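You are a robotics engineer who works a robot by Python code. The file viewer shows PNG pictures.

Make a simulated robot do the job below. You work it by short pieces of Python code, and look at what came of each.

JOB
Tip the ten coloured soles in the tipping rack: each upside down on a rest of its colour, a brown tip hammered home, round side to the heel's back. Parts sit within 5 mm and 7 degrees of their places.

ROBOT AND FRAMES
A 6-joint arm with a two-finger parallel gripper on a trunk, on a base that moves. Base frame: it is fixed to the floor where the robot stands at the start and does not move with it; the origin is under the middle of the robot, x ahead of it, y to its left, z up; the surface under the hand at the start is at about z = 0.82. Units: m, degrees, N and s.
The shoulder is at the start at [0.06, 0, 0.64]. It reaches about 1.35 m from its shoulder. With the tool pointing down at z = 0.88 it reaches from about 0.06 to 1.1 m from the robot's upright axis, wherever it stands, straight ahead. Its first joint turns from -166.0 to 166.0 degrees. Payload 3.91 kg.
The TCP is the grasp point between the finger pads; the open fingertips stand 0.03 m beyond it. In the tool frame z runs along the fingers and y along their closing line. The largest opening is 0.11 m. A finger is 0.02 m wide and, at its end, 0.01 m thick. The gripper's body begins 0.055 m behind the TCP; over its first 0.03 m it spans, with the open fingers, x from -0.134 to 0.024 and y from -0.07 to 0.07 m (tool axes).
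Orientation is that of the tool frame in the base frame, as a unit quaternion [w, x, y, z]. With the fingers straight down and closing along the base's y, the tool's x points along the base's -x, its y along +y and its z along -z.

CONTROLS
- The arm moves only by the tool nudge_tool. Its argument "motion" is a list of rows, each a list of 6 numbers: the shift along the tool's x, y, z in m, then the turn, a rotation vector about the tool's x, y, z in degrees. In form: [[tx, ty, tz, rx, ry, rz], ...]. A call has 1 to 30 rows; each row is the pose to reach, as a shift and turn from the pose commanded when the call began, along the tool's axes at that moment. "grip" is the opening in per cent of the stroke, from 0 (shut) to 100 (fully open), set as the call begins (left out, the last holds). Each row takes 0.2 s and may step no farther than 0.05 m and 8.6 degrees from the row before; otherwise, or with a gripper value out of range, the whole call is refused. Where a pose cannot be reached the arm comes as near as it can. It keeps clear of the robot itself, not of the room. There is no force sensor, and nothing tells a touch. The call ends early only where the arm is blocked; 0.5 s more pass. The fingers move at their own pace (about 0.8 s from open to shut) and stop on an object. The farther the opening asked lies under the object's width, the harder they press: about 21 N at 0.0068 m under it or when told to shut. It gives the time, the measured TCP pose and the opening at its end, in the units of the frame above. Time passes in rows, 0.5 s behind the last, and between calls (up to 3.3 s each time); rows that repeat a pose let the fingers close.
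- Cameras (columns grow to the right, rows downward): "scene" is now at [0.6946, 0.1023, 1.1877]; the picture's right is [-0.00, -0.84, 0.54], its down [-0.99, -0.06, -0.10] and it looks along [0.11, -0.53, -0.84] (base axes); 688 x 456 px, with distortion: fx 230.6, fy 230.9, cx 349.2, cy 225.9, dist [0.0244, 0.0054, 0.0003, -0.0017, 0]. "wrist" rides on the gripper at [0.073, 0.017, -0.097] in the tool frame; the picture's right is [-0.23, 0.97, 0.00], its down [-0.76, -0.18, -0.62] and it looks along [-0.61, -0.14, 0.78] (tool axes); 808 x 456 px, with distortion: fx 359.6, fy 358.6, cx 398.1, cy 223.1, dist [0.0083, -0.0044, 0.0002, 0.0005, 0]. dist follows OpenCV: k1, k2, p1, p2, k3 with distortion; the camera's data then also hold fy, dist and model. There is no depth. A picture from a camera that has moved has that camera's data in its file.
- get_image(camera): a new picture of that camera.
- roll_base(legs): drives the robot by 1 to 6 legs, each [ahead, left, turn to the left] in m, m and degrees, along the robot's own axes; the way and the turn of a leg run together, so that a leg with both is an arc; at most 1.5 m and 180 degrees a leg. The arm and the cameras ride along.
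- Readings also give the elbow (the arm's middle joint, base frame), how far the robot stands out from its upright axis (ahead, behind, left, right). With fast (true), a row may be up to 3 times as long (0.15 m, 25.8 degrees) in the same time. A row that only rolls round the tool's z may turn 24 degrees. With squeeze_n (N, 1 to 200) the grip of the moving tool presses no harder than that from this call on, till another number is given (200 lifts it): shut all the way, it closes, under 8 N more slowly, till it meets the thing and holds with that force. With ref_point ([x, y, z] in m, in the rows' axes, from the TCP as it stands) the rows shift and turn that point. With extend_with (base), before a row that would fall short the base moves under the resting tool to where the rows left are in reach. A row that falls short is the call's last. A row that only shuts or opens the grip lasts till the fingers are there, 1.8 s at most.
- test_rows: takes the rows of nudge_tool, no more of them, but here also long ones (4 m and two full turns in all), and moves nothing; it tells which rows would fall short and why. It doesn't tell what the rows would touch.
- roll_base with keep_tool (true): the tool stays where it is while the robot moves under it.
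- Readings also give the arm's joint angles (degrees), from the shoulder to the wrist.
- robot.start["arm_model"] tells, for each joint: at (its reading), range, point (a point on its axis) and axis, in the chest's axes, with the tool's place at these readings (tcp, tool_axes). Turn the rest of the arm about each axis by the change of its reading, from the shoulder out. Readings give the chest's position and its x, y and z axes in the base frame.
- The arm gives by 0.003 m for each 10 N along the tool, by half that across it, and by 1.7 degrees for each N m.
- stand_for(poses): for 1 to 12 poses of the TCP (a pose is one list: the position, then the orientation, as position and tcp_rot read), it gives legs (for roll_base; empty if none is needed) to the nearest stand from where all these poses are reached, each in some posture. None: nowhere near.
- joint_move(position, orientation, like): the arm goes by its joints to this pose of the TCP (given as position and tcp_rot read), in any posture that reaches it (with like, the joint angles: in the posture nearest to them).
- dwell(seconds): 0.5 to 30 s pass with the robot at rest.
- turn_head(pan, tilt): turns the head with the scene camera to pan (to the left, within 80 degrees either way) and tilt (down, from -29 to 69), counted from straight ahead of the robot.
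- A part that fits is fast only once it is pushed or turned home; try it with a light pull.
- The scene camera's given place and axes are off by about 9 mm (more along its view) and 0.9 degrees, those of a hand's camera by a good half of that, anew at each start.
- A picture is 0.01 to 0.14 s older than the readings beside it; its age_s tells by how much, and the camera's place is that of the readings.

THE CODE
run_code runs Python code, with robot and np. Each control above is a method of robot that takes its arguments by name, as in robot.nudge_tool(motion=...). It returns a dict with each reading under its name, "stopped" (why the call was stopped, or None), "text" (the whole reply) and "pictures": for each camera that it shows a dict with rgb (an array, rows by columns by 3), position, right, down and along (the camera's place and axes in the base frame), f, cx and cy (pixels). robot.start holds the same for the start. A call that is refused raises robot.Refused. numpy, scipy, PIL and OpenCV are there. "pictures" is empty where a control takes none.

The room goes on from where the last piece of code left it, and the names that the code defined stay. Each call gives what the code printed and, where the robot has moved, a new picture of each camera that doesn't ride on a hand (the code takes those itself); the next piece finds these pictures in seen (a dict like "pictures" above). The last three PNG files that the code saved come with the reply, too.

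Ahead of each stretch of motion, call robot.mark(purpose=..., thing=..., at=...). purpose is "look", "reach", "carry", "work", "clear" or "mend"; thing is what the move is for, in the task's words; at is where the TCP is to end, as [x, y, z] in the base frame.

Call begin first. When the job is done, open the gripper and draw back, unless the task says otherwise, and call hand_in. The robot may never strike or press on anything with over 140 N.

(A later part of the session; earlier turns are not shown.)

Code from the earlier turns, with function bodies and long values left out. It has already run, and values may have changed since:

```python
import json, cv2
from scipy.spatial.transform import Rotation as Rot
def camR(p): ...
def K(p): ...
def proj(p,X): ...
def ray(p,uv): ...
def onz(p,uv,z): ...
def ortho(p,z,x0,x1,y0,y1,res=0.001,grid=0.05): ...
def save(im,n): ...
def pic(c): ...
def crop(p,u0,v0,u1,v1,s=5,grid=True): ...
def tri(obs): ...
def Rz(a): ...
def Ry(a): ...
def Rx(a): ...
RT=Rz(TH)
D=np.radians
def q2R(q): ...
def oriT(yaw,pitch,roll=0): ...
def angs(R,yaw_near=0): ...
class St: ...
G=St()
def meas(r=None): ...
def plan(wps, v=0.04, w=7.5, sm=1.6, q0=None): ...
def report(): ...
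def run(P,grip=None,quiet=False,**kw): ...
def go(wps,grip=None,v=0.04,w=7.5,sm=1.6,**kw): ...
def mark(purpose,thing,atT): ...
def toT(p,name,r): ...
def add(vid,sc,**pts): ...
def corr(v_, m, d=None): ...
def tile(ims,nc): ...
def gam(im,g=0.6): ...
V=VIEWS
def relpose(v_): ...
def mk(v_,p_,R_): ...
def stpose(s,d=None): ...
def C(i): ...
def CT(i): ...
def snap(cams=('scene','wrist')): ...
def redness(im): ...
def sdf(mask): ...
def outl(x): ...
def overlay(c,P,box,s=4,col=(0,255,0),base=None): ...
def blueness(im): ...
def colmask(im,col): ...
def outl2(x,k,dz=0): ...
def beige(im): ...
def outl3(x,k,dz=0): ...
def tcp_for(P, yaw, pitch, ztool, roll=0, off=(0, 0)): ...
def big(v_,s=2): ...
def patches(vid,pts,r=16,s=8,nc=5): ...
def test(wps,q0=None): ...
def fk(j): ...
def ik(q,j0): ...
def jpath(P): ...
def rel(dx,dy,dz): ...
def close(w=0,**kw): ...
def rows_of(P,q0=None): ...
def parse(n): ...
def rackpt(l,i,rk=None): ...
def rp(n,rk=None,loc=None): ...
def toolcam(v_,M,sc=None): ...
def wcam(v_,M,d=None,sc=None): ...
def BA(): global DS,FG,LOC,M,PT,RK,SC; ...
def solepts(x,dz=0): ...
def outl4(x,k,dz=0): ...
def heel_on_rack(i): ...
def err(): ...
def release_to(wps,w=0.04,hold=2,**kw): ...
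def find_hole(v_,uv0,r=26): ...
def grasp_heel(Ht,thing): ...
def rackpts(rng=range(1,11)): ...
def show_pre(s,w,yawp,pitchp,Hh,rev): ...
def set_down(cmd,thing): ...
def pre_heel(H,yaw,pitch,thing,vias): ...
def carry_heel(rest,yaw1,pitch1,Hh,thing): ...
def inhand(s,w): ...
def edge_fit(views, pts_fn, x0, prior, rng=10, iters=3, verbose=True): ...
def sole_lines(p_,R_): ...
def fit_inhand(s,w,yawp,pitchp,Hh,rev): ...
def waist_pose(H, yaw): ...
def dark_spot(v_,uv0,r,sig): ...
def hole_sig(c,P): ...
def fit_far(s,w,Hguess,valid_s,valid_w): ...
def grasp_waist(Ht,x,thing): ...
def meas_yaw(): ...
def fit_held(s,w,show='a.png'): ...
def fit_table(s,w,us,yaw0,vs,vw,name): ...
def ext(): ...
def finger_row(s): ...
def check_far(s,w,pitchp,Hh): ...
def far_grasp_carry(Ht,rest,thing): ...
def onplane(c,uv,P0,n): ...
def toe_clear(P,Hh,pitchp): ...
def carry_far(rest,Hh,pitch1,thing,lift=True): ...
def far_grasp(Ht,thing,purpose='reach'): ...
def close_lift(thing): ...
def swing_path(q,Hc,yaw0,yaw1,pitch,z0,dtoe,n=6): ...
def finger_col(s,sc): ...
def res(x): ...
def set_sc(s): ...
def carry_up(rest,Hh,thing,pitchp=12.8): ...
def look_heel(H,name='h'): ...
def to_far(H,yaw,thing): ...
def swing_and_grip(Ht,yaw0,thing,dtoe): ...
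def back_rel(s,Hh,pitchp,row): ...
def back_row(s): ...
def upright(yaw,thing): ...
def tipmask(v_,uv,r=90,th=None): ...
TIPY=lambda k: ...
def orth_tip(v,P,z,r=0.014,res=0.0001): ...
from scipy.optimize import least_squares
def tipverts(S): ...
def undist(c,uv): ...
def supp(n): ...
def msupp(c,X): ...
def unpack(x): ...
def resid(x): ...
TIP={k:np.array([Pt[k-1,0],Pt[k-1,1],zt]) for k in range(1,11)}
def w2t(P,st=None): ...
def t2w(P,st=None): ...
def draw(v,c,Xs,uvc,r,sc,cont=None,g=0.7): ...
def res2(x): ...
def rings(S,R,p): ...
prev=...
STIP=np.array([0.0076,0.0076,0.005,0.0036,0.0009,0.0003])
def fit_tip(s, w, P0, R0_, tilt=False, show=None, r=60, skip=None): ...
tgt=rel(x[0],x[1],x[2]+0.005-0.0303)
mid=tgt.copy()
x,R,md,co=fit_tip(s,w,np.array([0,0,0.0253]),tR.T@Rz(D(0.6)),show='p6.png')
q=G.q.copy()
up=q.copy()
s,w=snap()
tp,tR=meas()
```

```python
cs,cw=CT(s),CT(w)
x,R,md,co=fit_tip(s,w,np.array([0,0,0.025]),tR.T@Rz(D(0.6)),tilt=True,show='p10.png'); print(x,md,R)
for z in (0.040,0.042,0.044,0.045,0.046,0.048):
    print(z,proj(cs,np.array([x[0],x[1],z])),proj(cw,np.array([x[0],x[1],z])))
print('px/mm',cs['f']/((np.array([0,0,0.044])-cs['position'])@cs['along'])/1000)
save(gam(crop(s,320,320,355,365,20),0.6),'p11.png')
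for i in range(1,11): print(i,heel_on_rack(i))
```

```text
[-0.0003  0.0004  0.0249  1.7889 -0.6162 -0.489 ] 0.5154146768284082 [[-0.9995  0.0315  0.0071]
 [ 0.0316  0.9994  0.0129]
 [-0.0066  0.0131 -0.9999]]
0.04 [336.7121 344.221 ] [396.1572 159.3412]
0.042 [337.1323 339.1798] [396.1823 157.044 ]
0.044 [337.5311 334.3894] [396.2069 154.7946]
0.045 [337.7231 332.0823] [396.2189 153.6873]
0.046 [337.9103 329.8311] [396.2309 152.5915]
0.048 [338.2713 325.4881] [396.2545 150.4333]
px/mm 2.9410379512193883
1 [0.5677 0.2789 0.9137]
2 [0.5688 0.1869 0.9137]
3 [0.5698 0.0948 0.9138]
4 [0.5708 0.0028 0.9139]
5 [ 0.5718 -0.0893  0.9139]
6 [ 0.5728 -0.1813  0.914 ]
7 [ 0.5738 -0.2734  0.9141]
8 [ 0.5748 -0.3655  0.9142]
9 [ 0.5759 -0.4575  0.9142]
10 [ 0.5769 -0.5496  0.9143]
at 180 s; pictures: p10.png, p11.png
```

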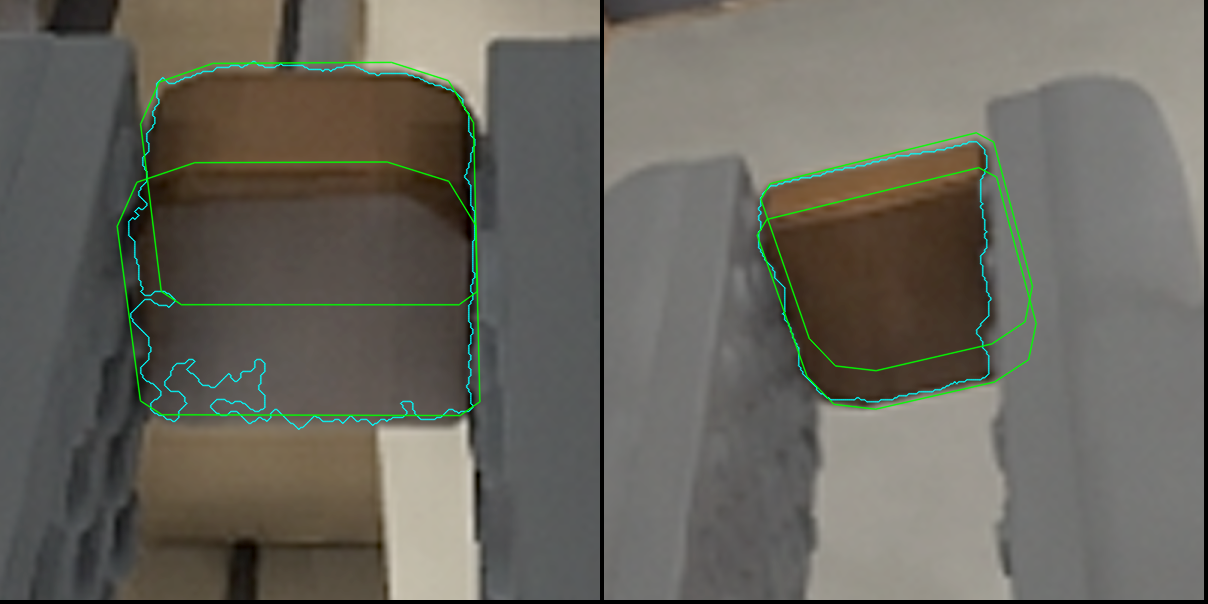

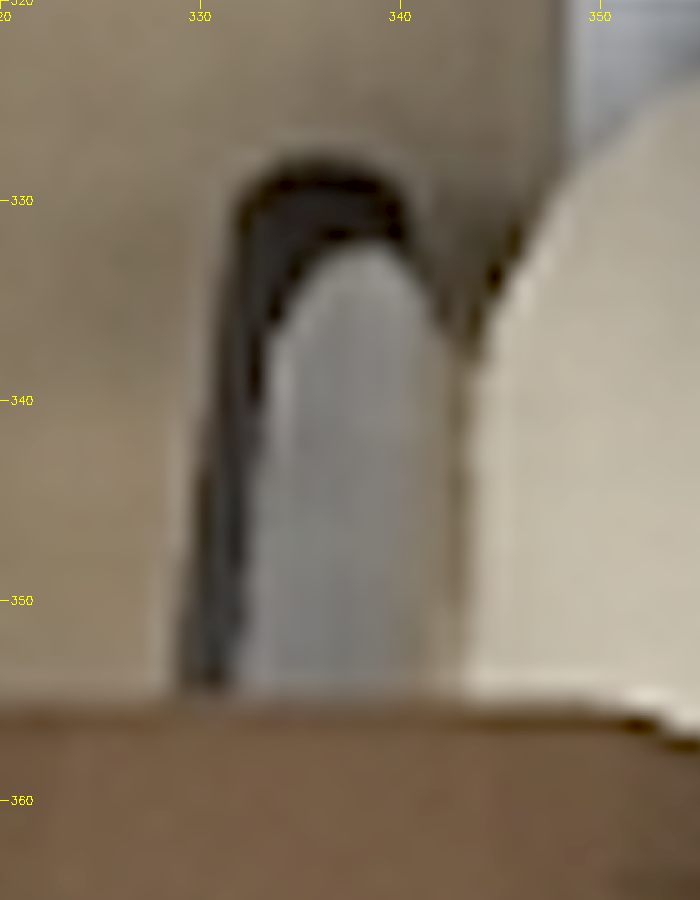

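```python
PINZ=0.0445
def heelW(i): return heel_on_rack(i)+[-0.001,0,0.002]
H=heelW(1)
tgt=np.r_[H[:2],H[2]+0.053,0.7,0,0]
mark('carry','brown tip',np.r_[H[:2],H[2]+0.04])
go([[0.61,0.12,tgt[2]+0.014,0.7,0,0],np.r_[H[:2],tgt[2]+0.012,0.7,0,0],np.r_[tgt,0.015]],v=0.04)
Ht=look_heel(H,'ha'); s,w=V[-2],V[-1]
```

```text
t 182.4 at [0.5641 0.2797 0.9705] [0.6 0.1 0. ] err mm [-2.7  0.7  1.8] deg [-0.1  0.1  0. ] grip 0.014 j [-8.1, -2.5, 0.0, 103.2, 0.0, 79.0, 26.5] stop None
137 138 heel in tool [-0.0022  0.0004  0.0566] [array([0.1, 0. ]), array([ 0.1, -0. ])] world [0.5664 0.2801 0.9139] ext 0.1235
at 182 s; pictures: scene, ha1.png, ha2.png
```

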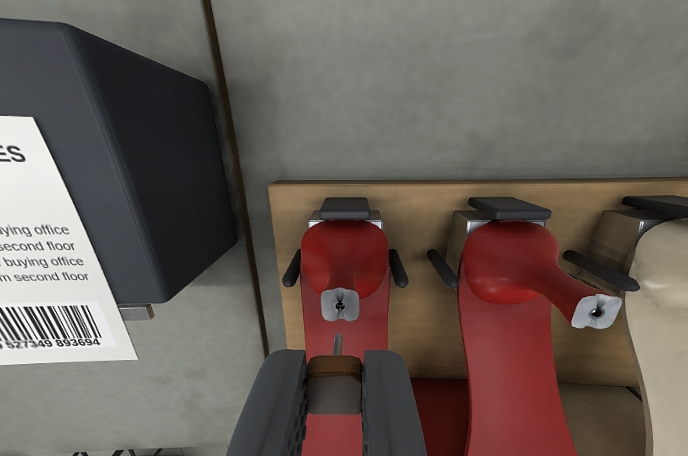

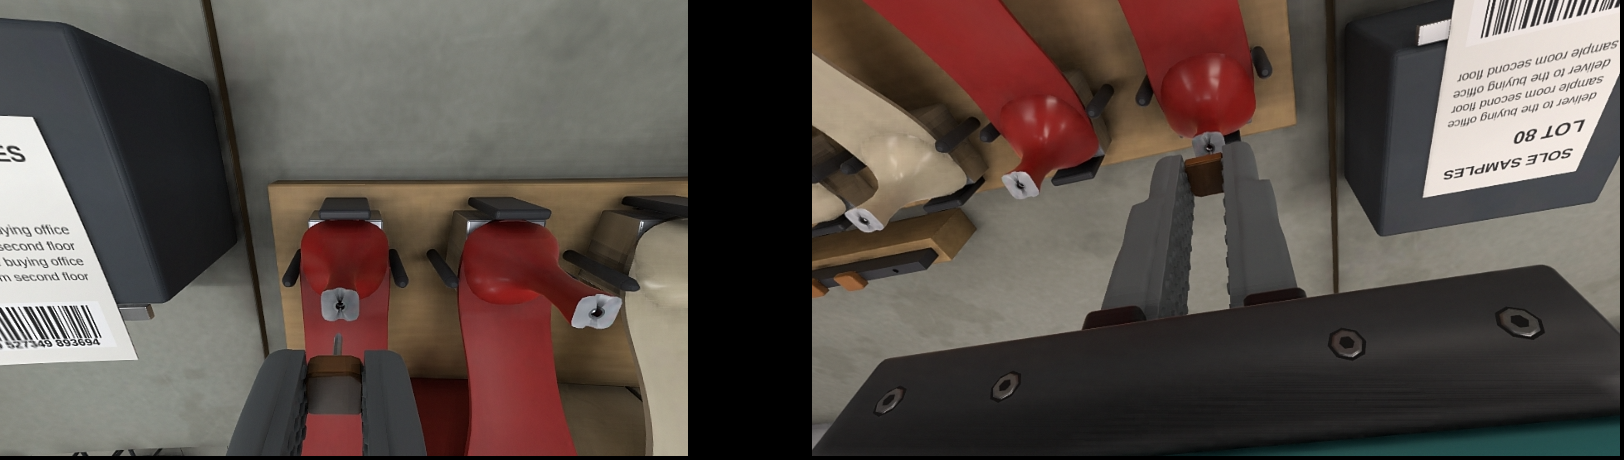

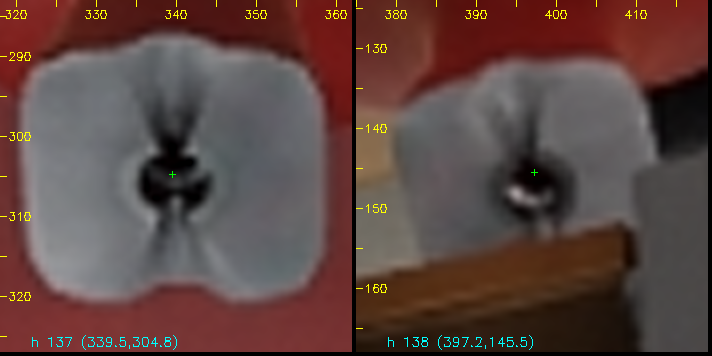

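```python
cs,cw=CT(s),CT(w)
def circ(P,r,R=np.eye(3),n=40):
    a=np.linspace(0,2*np.pi,n,endpoint=False); return P+np.c_[r*np.cos(a),r*np.sin(a),0*a]@R.T
Ht,rs=tri([(cs,np.array([339.7,305.8])),(cw,np.array([397.0,147.0]))]); print(Ht,rs,t2w(Ht))
def sq(P,a=0.00725): return P+np.array([[a,a,0],[a,-a,0],[-a,-a,0],[-a,a,0]])
ims=[draw(v,c,Xs,proj(c,Ht),24,14,g=0.8) for Xs in ([],[circ(Ht,0.0017),circ(Ht,0.0027),sq(Ht)]) for v,c in ((s,cs),(w,cw))]
save(tile(ims,2),'p12.png')
```

```text
[-0.0025  0.0002  0.0557] [array([0.1, 0. ]), array([ 0.1, -0. ])] [0.5666 0.28   0.9148]
at 182 s; pictures: p12.png
```

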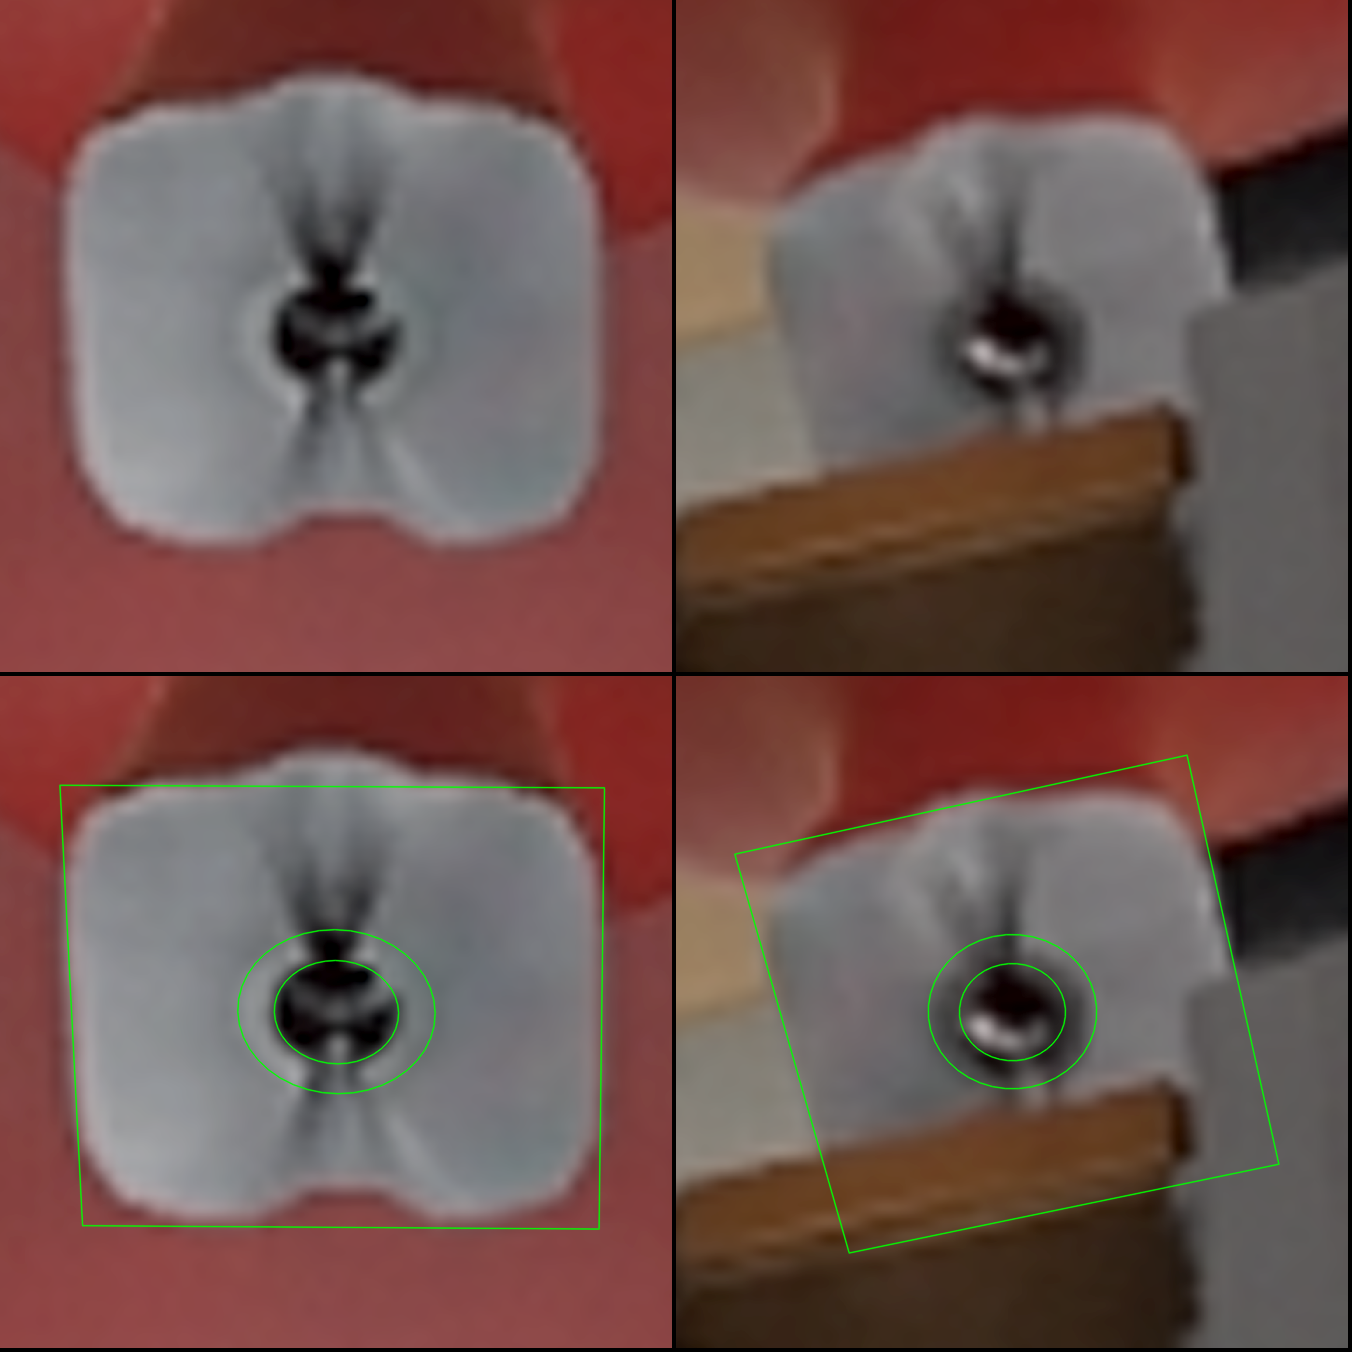

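```python
HT1=Ht.copy(); HV1=(s['id'],w['id'])
tgt=rel(Ht[0]-0.0,Ht[1]-0.0002,Ht[2]-PINZ-0.001)
mid=tgt.copy(); mid[2]+=0.004
go([mid,tgt],v=0.008,sm=1.0)
s,w=snap(); set_sc(s); cs,cw=CT(s),CT(w)
Hp=np.array([0,0.0002,PINZ+0.001])
ims=[draw(v,c,Xs,proj(c,Hp),30,11,g=0.8) for Xs in ([],[circ(Hp,0.0017),circ(Hp,0.0027),sq(Hp)]) for v,c in ((s,cs),(w,cw))]
save(tile(ims,2),'p13.png')
```

```text
t 183.4 at [0.568  0.28   0.9604] [ 0.6 -0.   0.1] err mm [-1.2  1.   1.9] deg [-0.1 -0.   0.1] grip 0.014 j [-8.0, -2.1, 0.0, 103.9, 0.0, 78.0, 26.4] stop None
at 183 s; pictures: scene, p13.png
```

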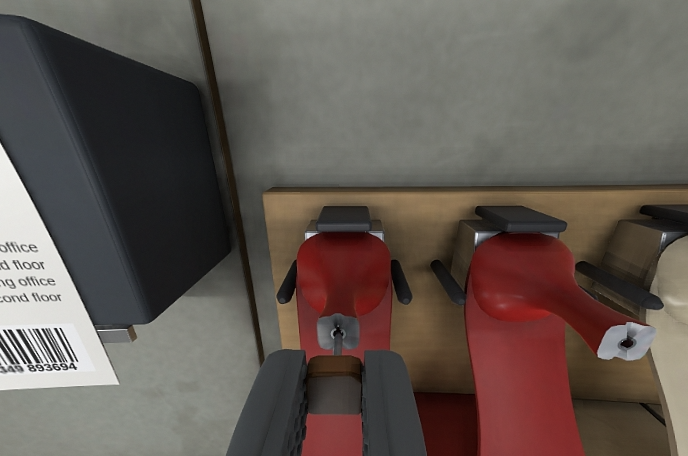

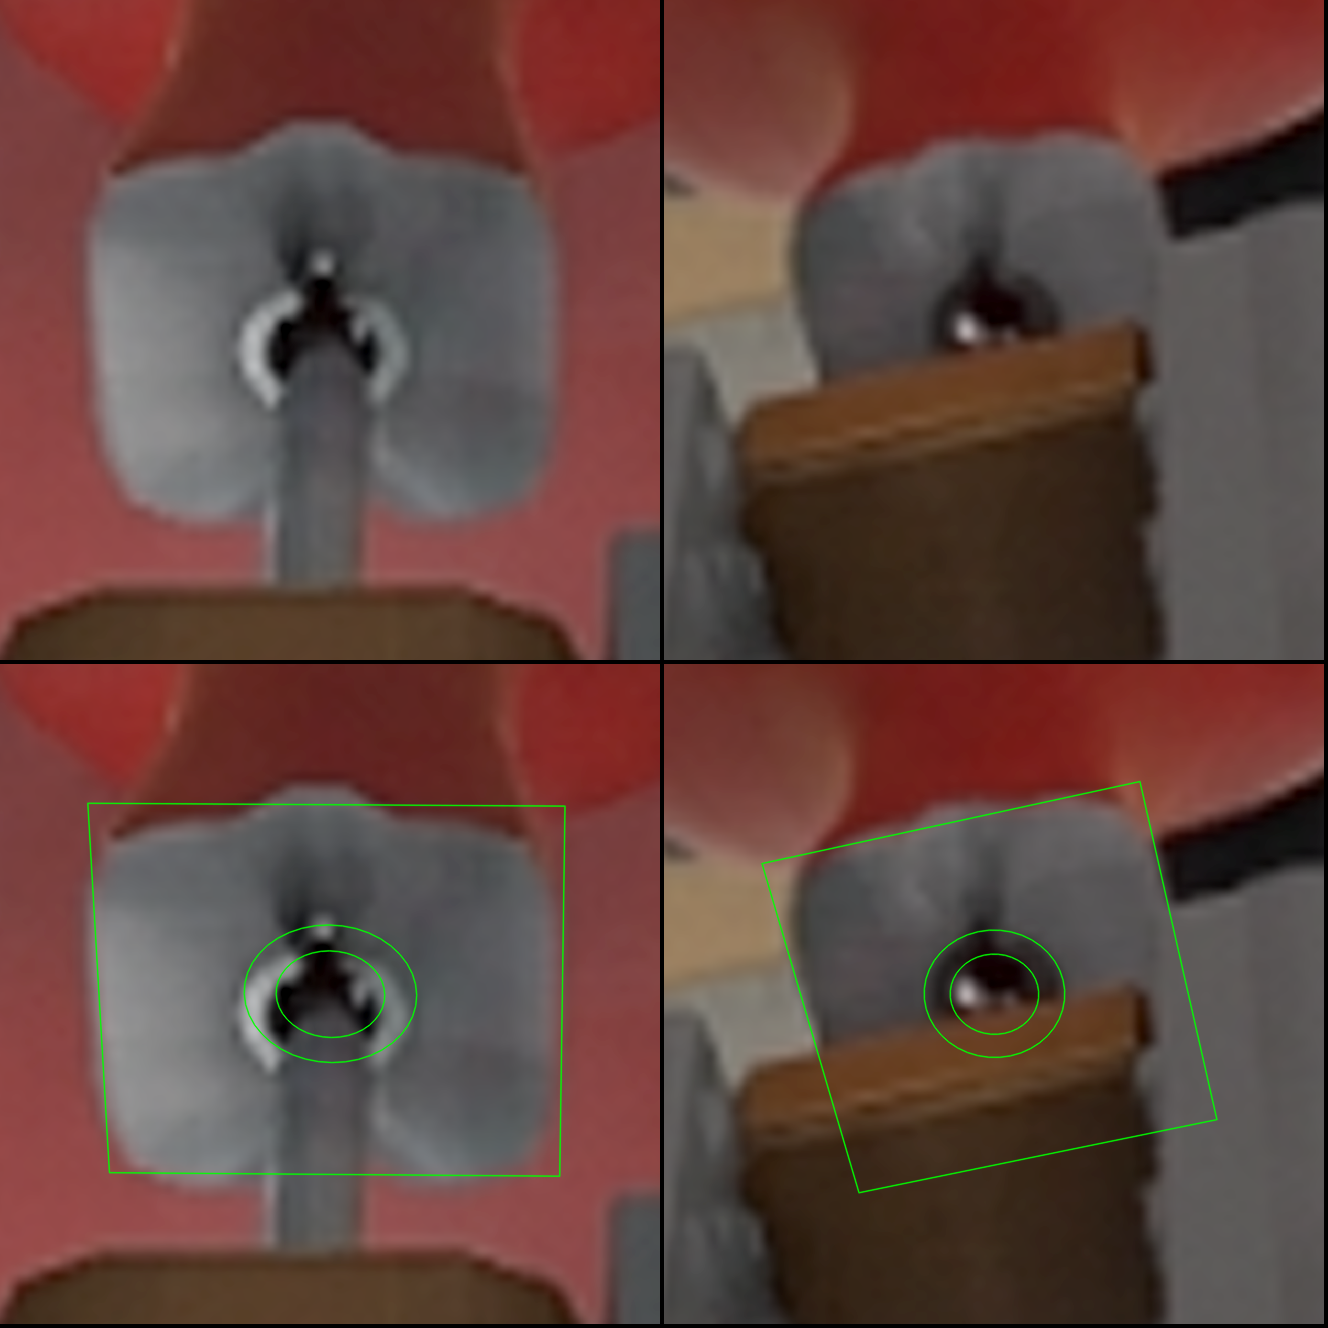

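```python
tgt=rel(0.0004,0.0001,0.0075)
mark('work','brown tip',tgt)
go([tgt],v=0.003,sm=1.0)
s,w=snap(); set_sc(s); cs,cw=CT(s),CT(w)
Hp=np.array([0,0.0002,0.0452-0.0075])
ims=[draw(v,c,Xs,proj(c,Hp),36,9,g=0.8) for Xs in ([],[circ(Hp,0.0027),sq(Hp)]+rings(STIP,R,x[:3])[1:]) for v,c in ((s,cs),(w,cw))]
save(tile(ims,2),'p14.png')
```

```text
t 184.2 at [0.5671 0.28   0.9586] [0.6 0.4 0.2] err mm [-1.7  0.9  7.6] deg [-0.1  0.4  0.2] grip 0.014 j [-8.0, -2.1, 0.0, 104.1, -0.1, 77.4, 26.4] stop None
at 184 s; pictures: scene, p14.png
```

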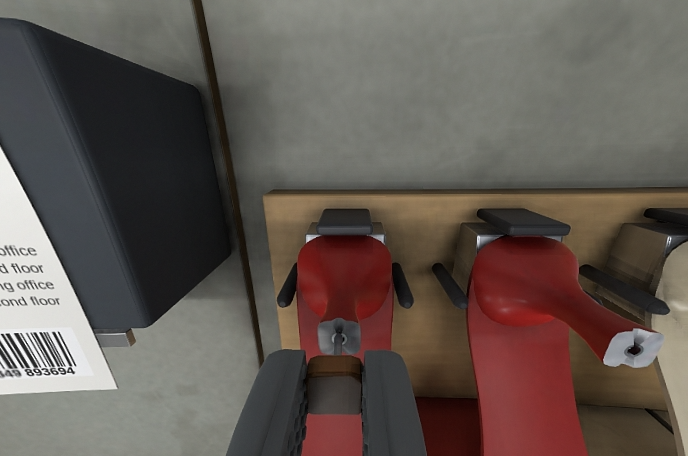

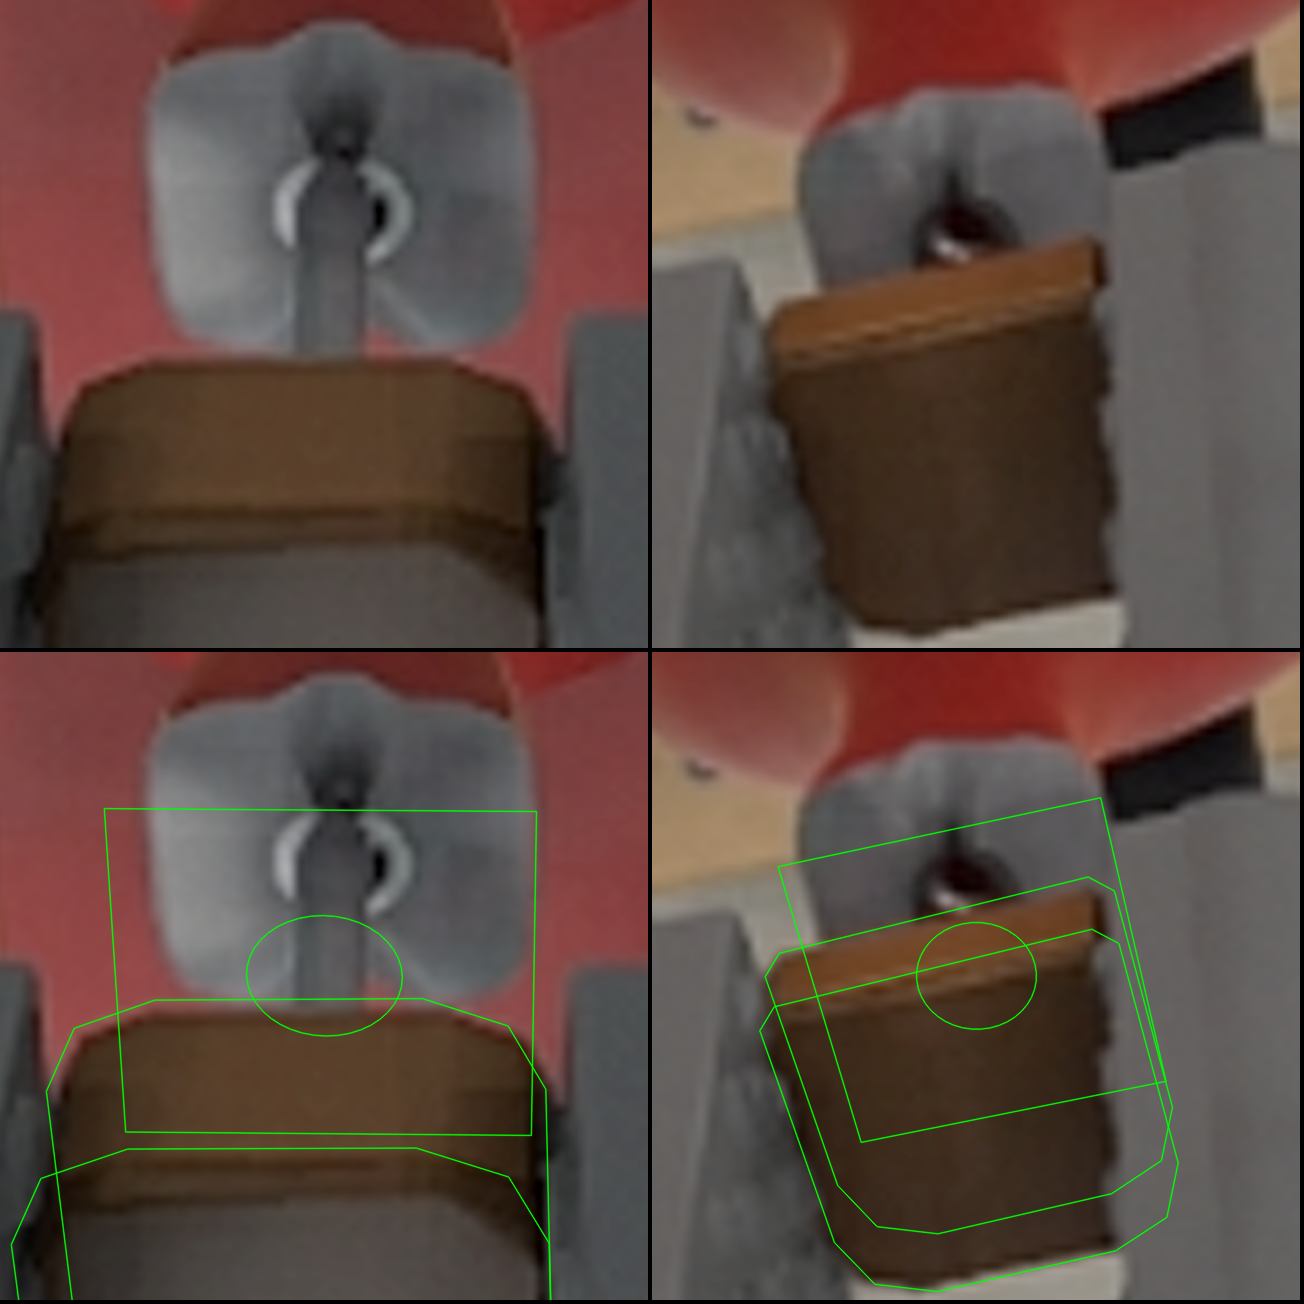

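```python
us=proj(cs,Hp)+np.array([343-324,211-324])/9; uw=proj(cw,Hp)+np.array([966-652-324,245-324])/9
Ht,rs=tri([(cs,us),(cw,uw)]); print(Ht,rs,t2w(Ht))
pin=lambda P0,P1,r=0.0016:[circ(P0+(P1-P0)*t,r) for t in (0.4,0.7,0.9)]
ims=[draw(v,c,Xs,proj(c,Ht),20,16,g=0.7) for Xs in ([],[circ(Ht,0.0017),circ(Ht,0.0027),sq(Ht)]) for v,c in ((s,cs),(w,cw))]
save(tile(ims,2),'p15.png')
# the held tip before and after
a=[gam(crop(V[i],295,315,375,425,5),0.55) for i in (135,137,139,141)]
b=[gam(crop(V[i],360,125,430,205,5.7),0.55) for i in (136,138,140,142)]
save(tile(a+b,4),'p16.png')
```

```text
[ 0.001  -0.0001  0.0436] [array([-0., -0.]), array([-0.,  0.])] [0.5664 0.2801 0.915 ]
at 184 s; pictures: p15.png, p16.png
```

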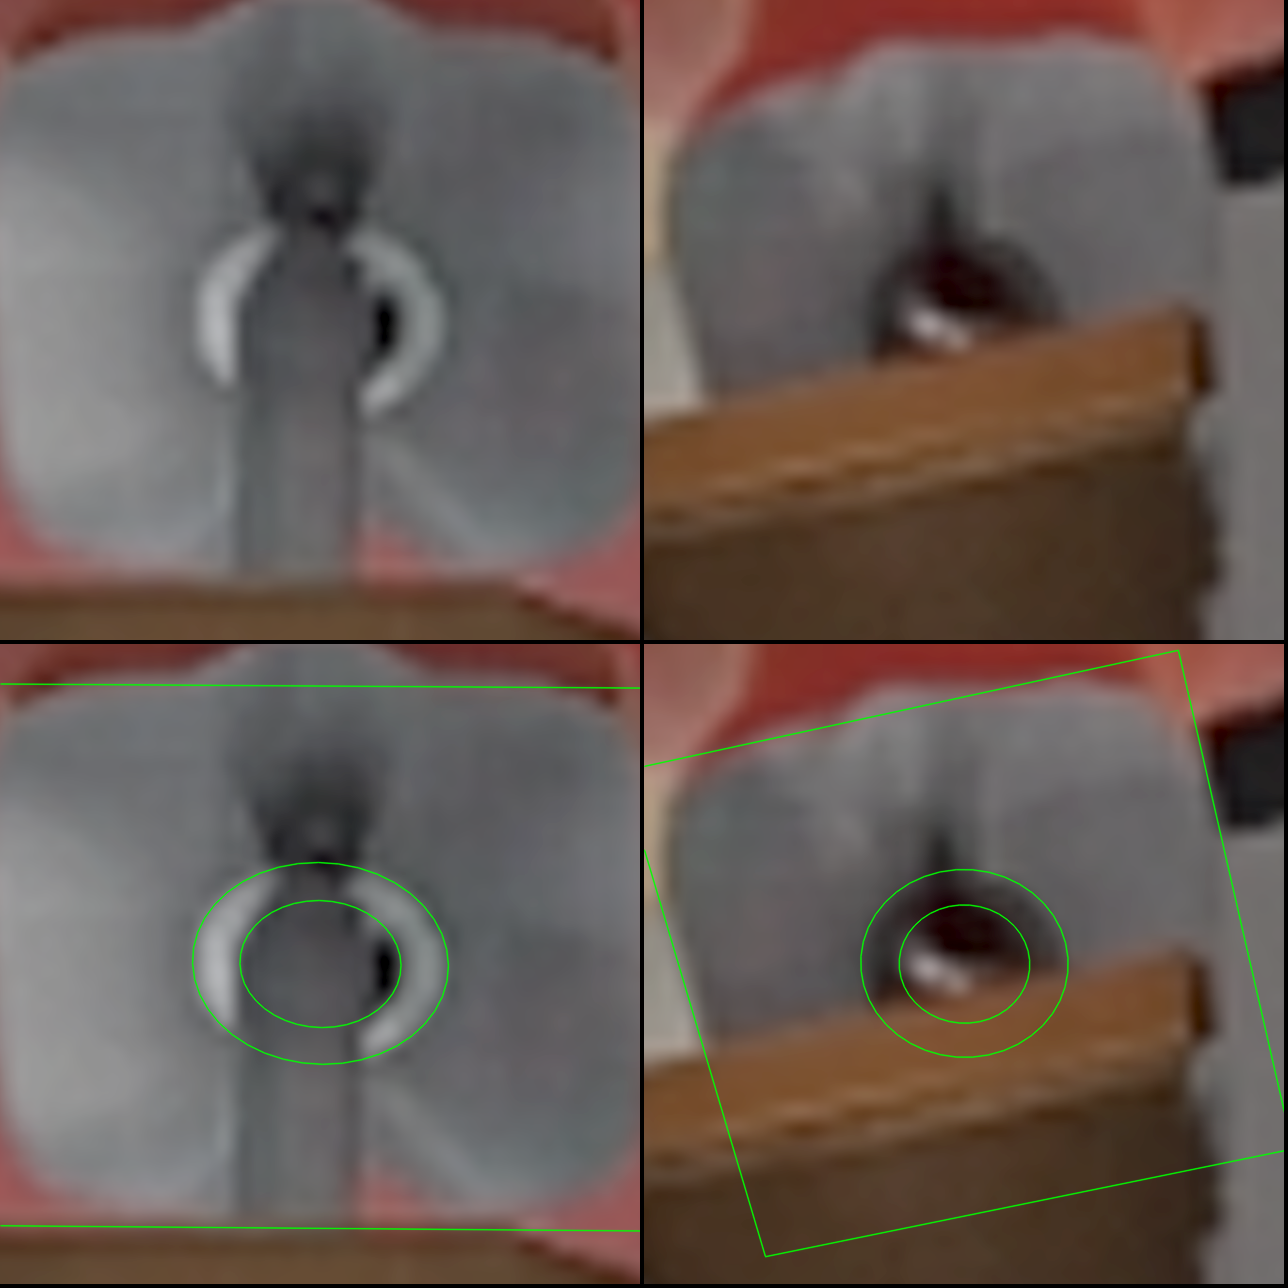

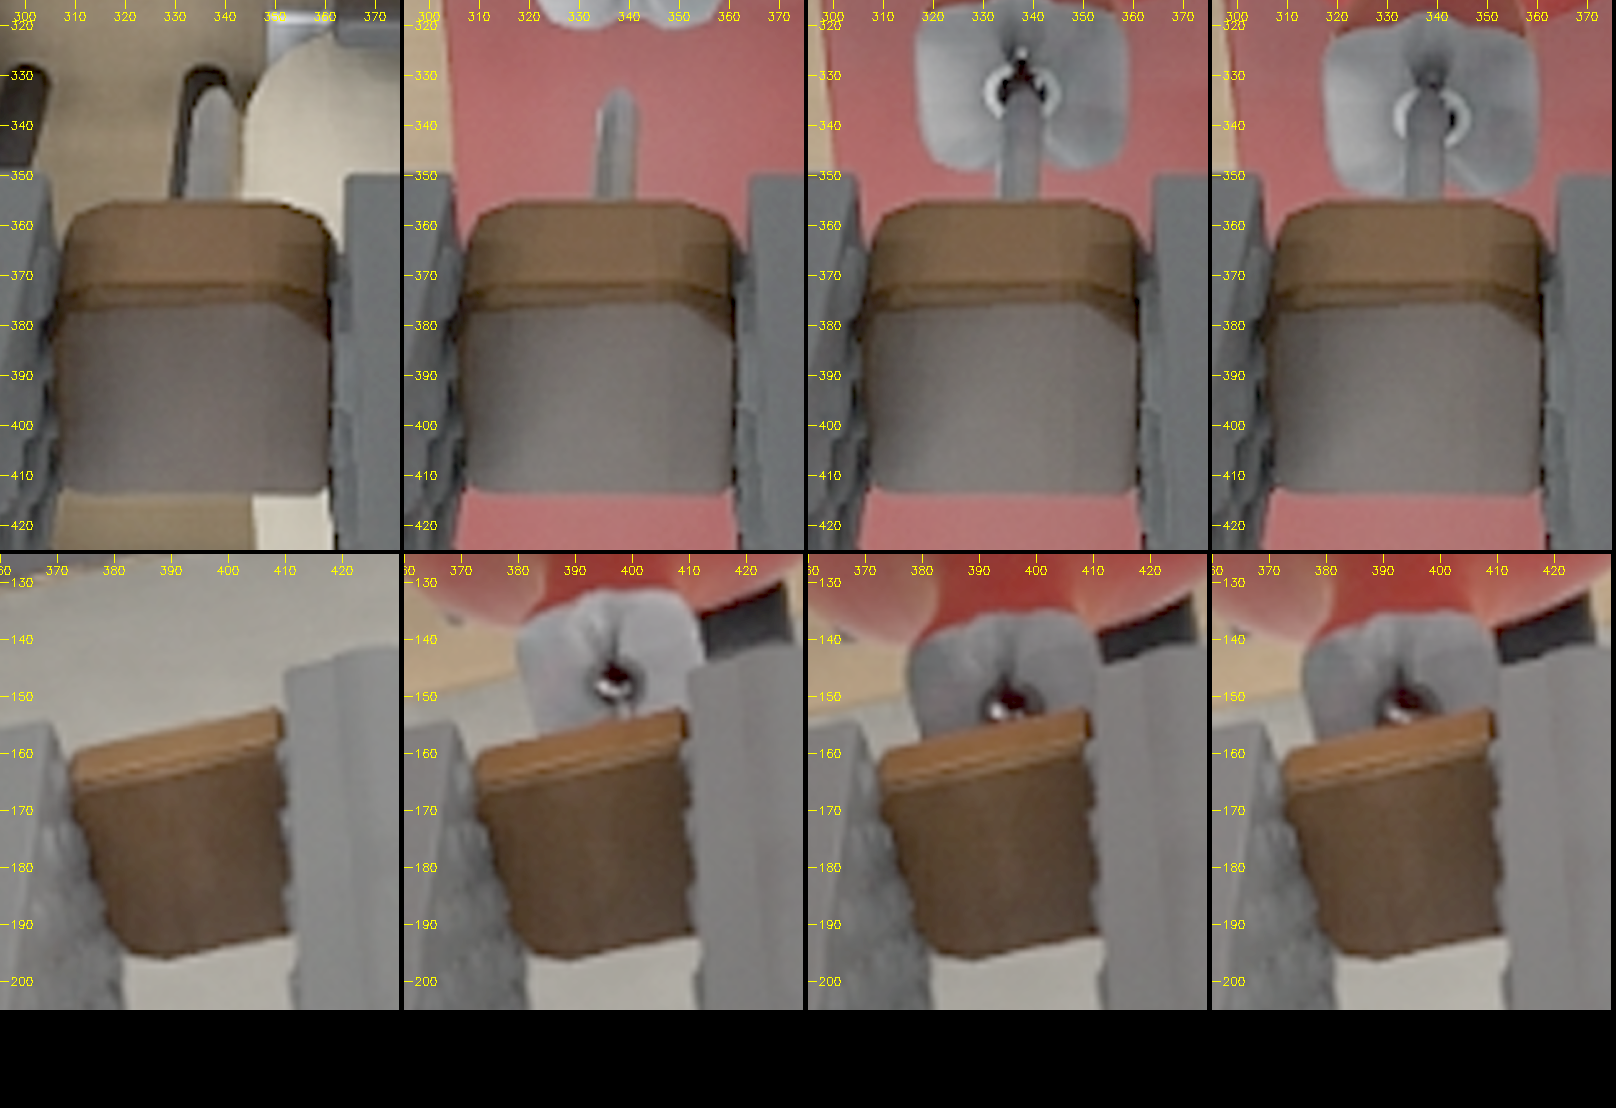

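```python
def ortho_t(v,P,r=0.010,res=0.0001,R=np.eye(3)):
    n=int(round(r/res)); g=np.arange(-n,n+1)*res; A,B=np.meshgrid(g,g,indexing='ij')
    X=P+np.stack([A,-B,0*A],-1)@R.T
    uv=proj(CT(v),X).astype(np.float32)
    return cv2.remap(v['rgb'],uv[...,0],uv[...,1],cv2.INTER_CUBIC,borderMode=cv2.BORDER_REPLICATE)
def match_t(v,P,T,r=0.004,res=0.0001,mask=None,R=np.eye(3)):
    n=T.shape[0]//2; im=ortho_t(v,P,n*res+r,res,R).astype(np.float32)
    sc=cv2.matchTemplate(im,T.astype(np.float32),cv2.TM_CCOEFF_NORMED,mask=mask); i,j=np.unravel_index(np.argmax(sc),sc.shape); m=sc.shape[0]//2
    return proj(CT(v),P+R@np.array([(i-m)*res,-(j-m)*res,0])),sc.max()
P2=w2t(heelW(2),V[137]['st'])
us=dark_spot(V[137],proj(CT(137),P2),8,2.5); uw=dark_spot(V[138],proj(CT(138),P2),8,1.5)
P2,rs=tri([(CT(137),us),(CT(138),uw)]); print(P2,rs)
Ts,Tw=ortho_t(V[137],P2,0.007),ortho_t(V[138],P2,0.007)
for a,b in ((139,140),(141,142)):
    Pg=w2t(t2w(P2,V[137]['st']),V[a]['st'])
    for it in range(2):
        us,c1=match_t(V[a],Pg,Ts); uw,c2=match_t(V[b],Pg,Tw); Pg,rs=tri([(CT(a),us),(CT(b),uw)])
    print(a,Pg,np.round((Pg-P2)*1e3,2),rs,c1,c2)
Ts,Tw=ortho_t(V[137],HT1,0.009),ortho_t(V[138],HT1,0.009)
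ms=np.ones(Ts.shape[:2],np.float32); ms[55:,60:120]=0; ms[165:]=0
mw=np.ones(Ts.shape[:2],np.float32); mw[:115]=0; mw[:,:25]=0
for a,b,Pg in ((139,140,np.array([0.0005,0.0004,0.0452])),(141,142,Ht)):
    for it in range(2):
        us,c1=match_t(V[a],Pg,Ts,0.002,mask=ms); uw,c2=match_t(V[b],Pg,Tw,0.002,mask=mw); Pg,rs=tri([(CT(a),us),(CT(b),uw)])
    print(a,Pg,np.round((Pg-HT1)*1e3,2),rs,c1,c2)
save(tile([Ts,Tw,ortho_t(V[141],Ht,0.009),ortho_t(V[142],Ht,0.009)],4),'p17.png')
```

```text
[-0.0018 -0.0938  0.0552] [array([-0.4, -0.1]), array([-0.1,  0.1])]
139 [ 0.0012 -0.0936  0.045 ] [  2.98   0.16 -10.26] [array([-0.2, -0. ]), array([-0.,  0.])] 0.87182635 0.9805999
141 [ 0.002  -0.094   0.0432] [  3.79  -0.16 -12.07] [array([-0.2, -0. ]), array([-0.,  0.])] 0.8674108 0.98593175
139 [0.0007 0.0004 0.0455] [  3.13   0.2  -10.2 ] [array([-0.1, -0. ]), array([-0.1,  0. ])] 0.8187434 0.784236
141 [0.0014 0.     0.0441] [  3.82  -0.24 -11.56] [array([-0.3, -0. ]), array([-0.2,  0. ])] 0.7928469 0.7524057
at 184 s; pictures: p17.png
```

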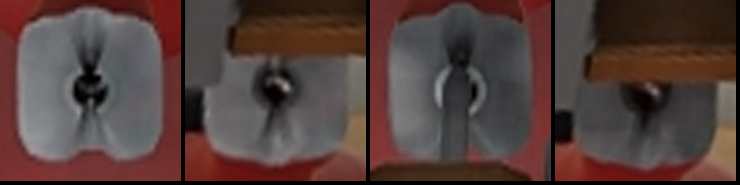

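```python
TS1,TW1,MS1,MW1=Ts,Tw,ms,mw
def look_hole(Pg,name,r=0.002):
    s,w=snap(); set_sc(s)
    for it in range(2):
        us,c1=match_t(s,Pg,TS1,r,mask=MS1); uw,c2=match_t(w,Pg,TW1,r,mask=MW1); Pg,rs=tri([(CT(s),us),(CT(w),uw)])
    print(s['id'],'hole',np.round(Pg*1e3,2),rs,round(c1,2),round(c2,2))
    ims=[draw(v,CT(v),Xs,proj(CT(v),Pg),28,11,g=0.7) for Xs in ([],[circ(Pg,0.0027),sq(Pg)]) for v in (s,w)]
    save(tile(ims,2),name); return Pg
tgt=rel(0.0006,0,-0.0047)
mark('mend','brown tip',tgt)
go([tgt],v=0.005,sm=1.0)
Hq=look_hole(np.array([0.0003,0,0.044]),'p18.png')
```

```text
t 185.0 at [0.5673 0.2806 0.9558] [ 0.6  0.  -0.1] err mm [-0.9  1.5  0.1] deg [-0.1  0.  -0.1] grip 0.014 j [-8.1, -2.0, 0.0, 104.2, 0.0, 77.6, 26.5] stop None
143 hole [ 0.38 -0.09 41.66] [array([-0.3, -0. ]), array([-0.2,  0. ])] 0.63 0.6
at 185 s; pictures: scene, p18.png
```

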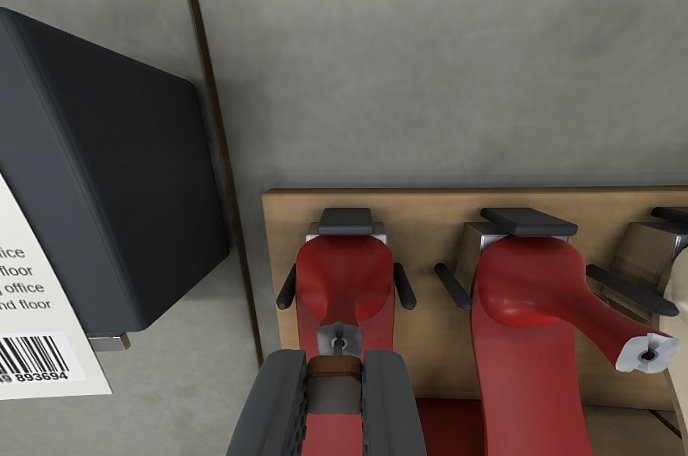

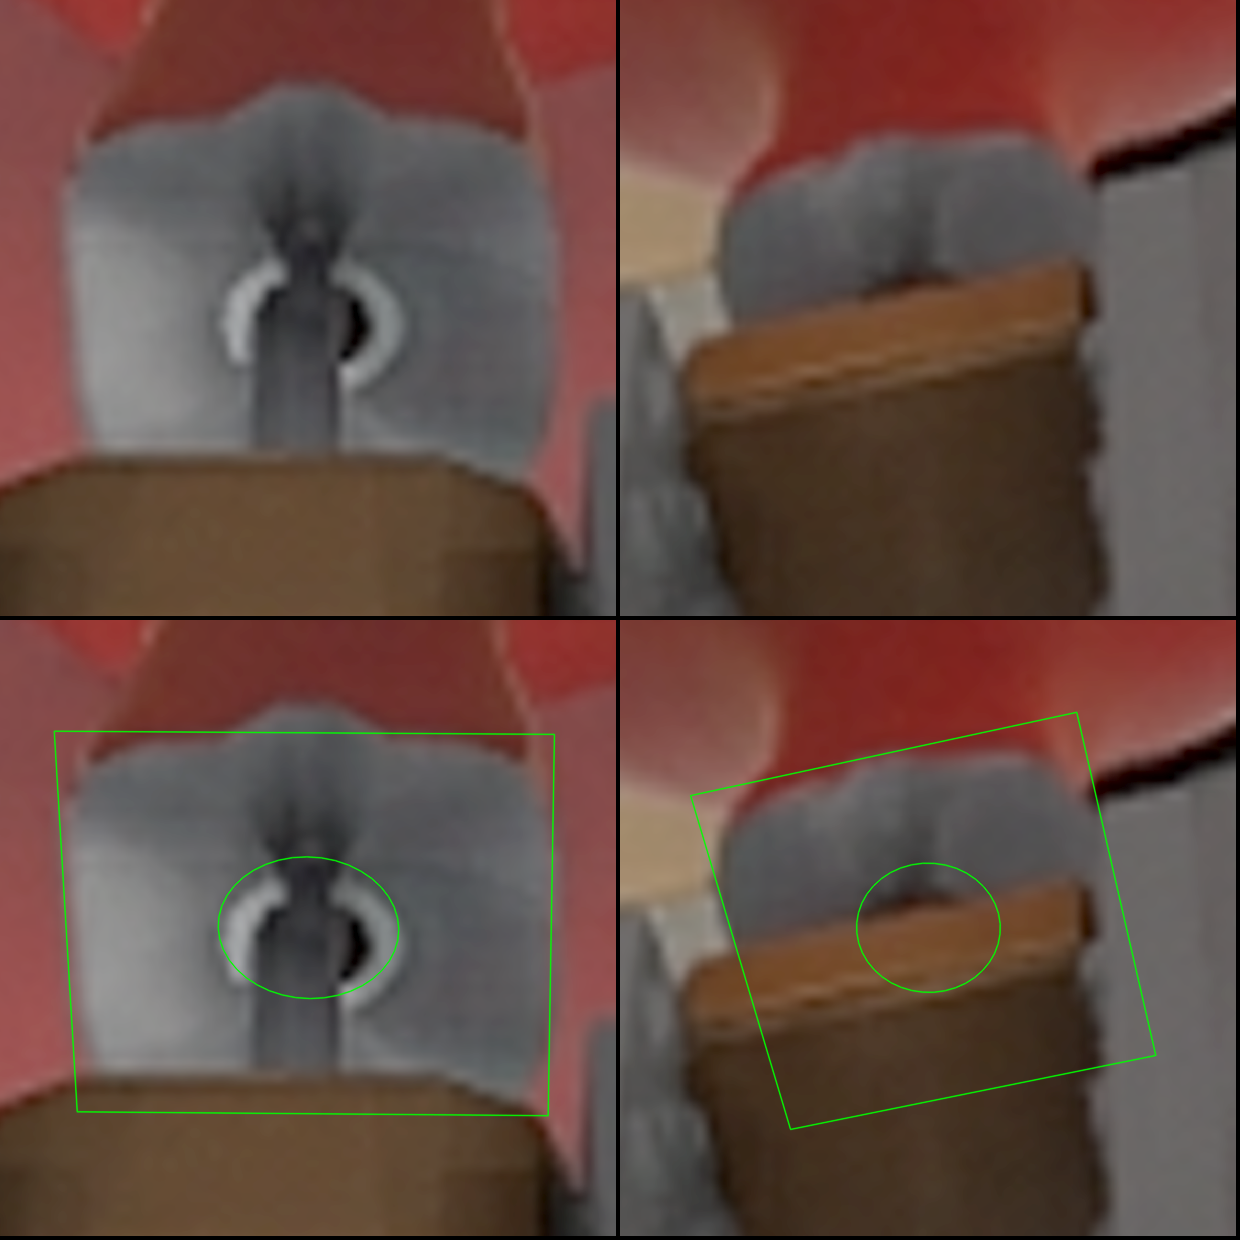

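```python
tgt=rel(0,-0.0003,0.007)
mark('work','brown tip',tgt)
go([tgt],v=0.004,sm=1.0)
s,w=snap(); set_sc(s); cs,cw=CT(s),CT(w)
Hp=np.array([0.0003,0,0.036])
ims=[draw(v,c,Xs,proj(c,Hp),40,8,g=0.7) for Xs in ([],[circ(Hp,0.0027),sq(Hp)]) for v,c in ((s,cs),(w,cw))]
save(tile(ims,2),'p19.png')
def track_heel2(a,b,Pg):
    Ts,Tw=ortho_t(V[137],P2,0.007),ortho_t(V[138],P2,0.007)
    for it in range(2):
        us,c1=match_t(V[a],Pg,Ts); uw,c2=match_t(V[b],Pg,Tw); Pg,rs=tri([(CT(a),us),(CT(b),uw)])
    print(a,'hole1 by heel2',np.round((Pg-P2+HT1)*1e3,2),c1,c2)
for a in (143,145): track_heel2(a,a+1,w2t(t2w(P2,V[137]['st']),V[a]['st']))
```

```text
t 186.0 at [0.5666 0.2807 0.9486] [ 0.6  0.1 -0.1] err mm [-1.6  1.8 -0.1] deg [-0.1  0.1 -0.1] grip 0.014 j [-8.1, -2.0, 0.0, 104.9, 0.0, 76.9, 26.5] stop None
143 hole1 by heel2 [ 0.52 -0.72 41.2 ] 0.8411211 0.9845775
145 hole1 by heel2 [-0.07 -0.29 34.66] 0.6881063 0.98156935
at 186 s; pictures: scene, p19.png
```

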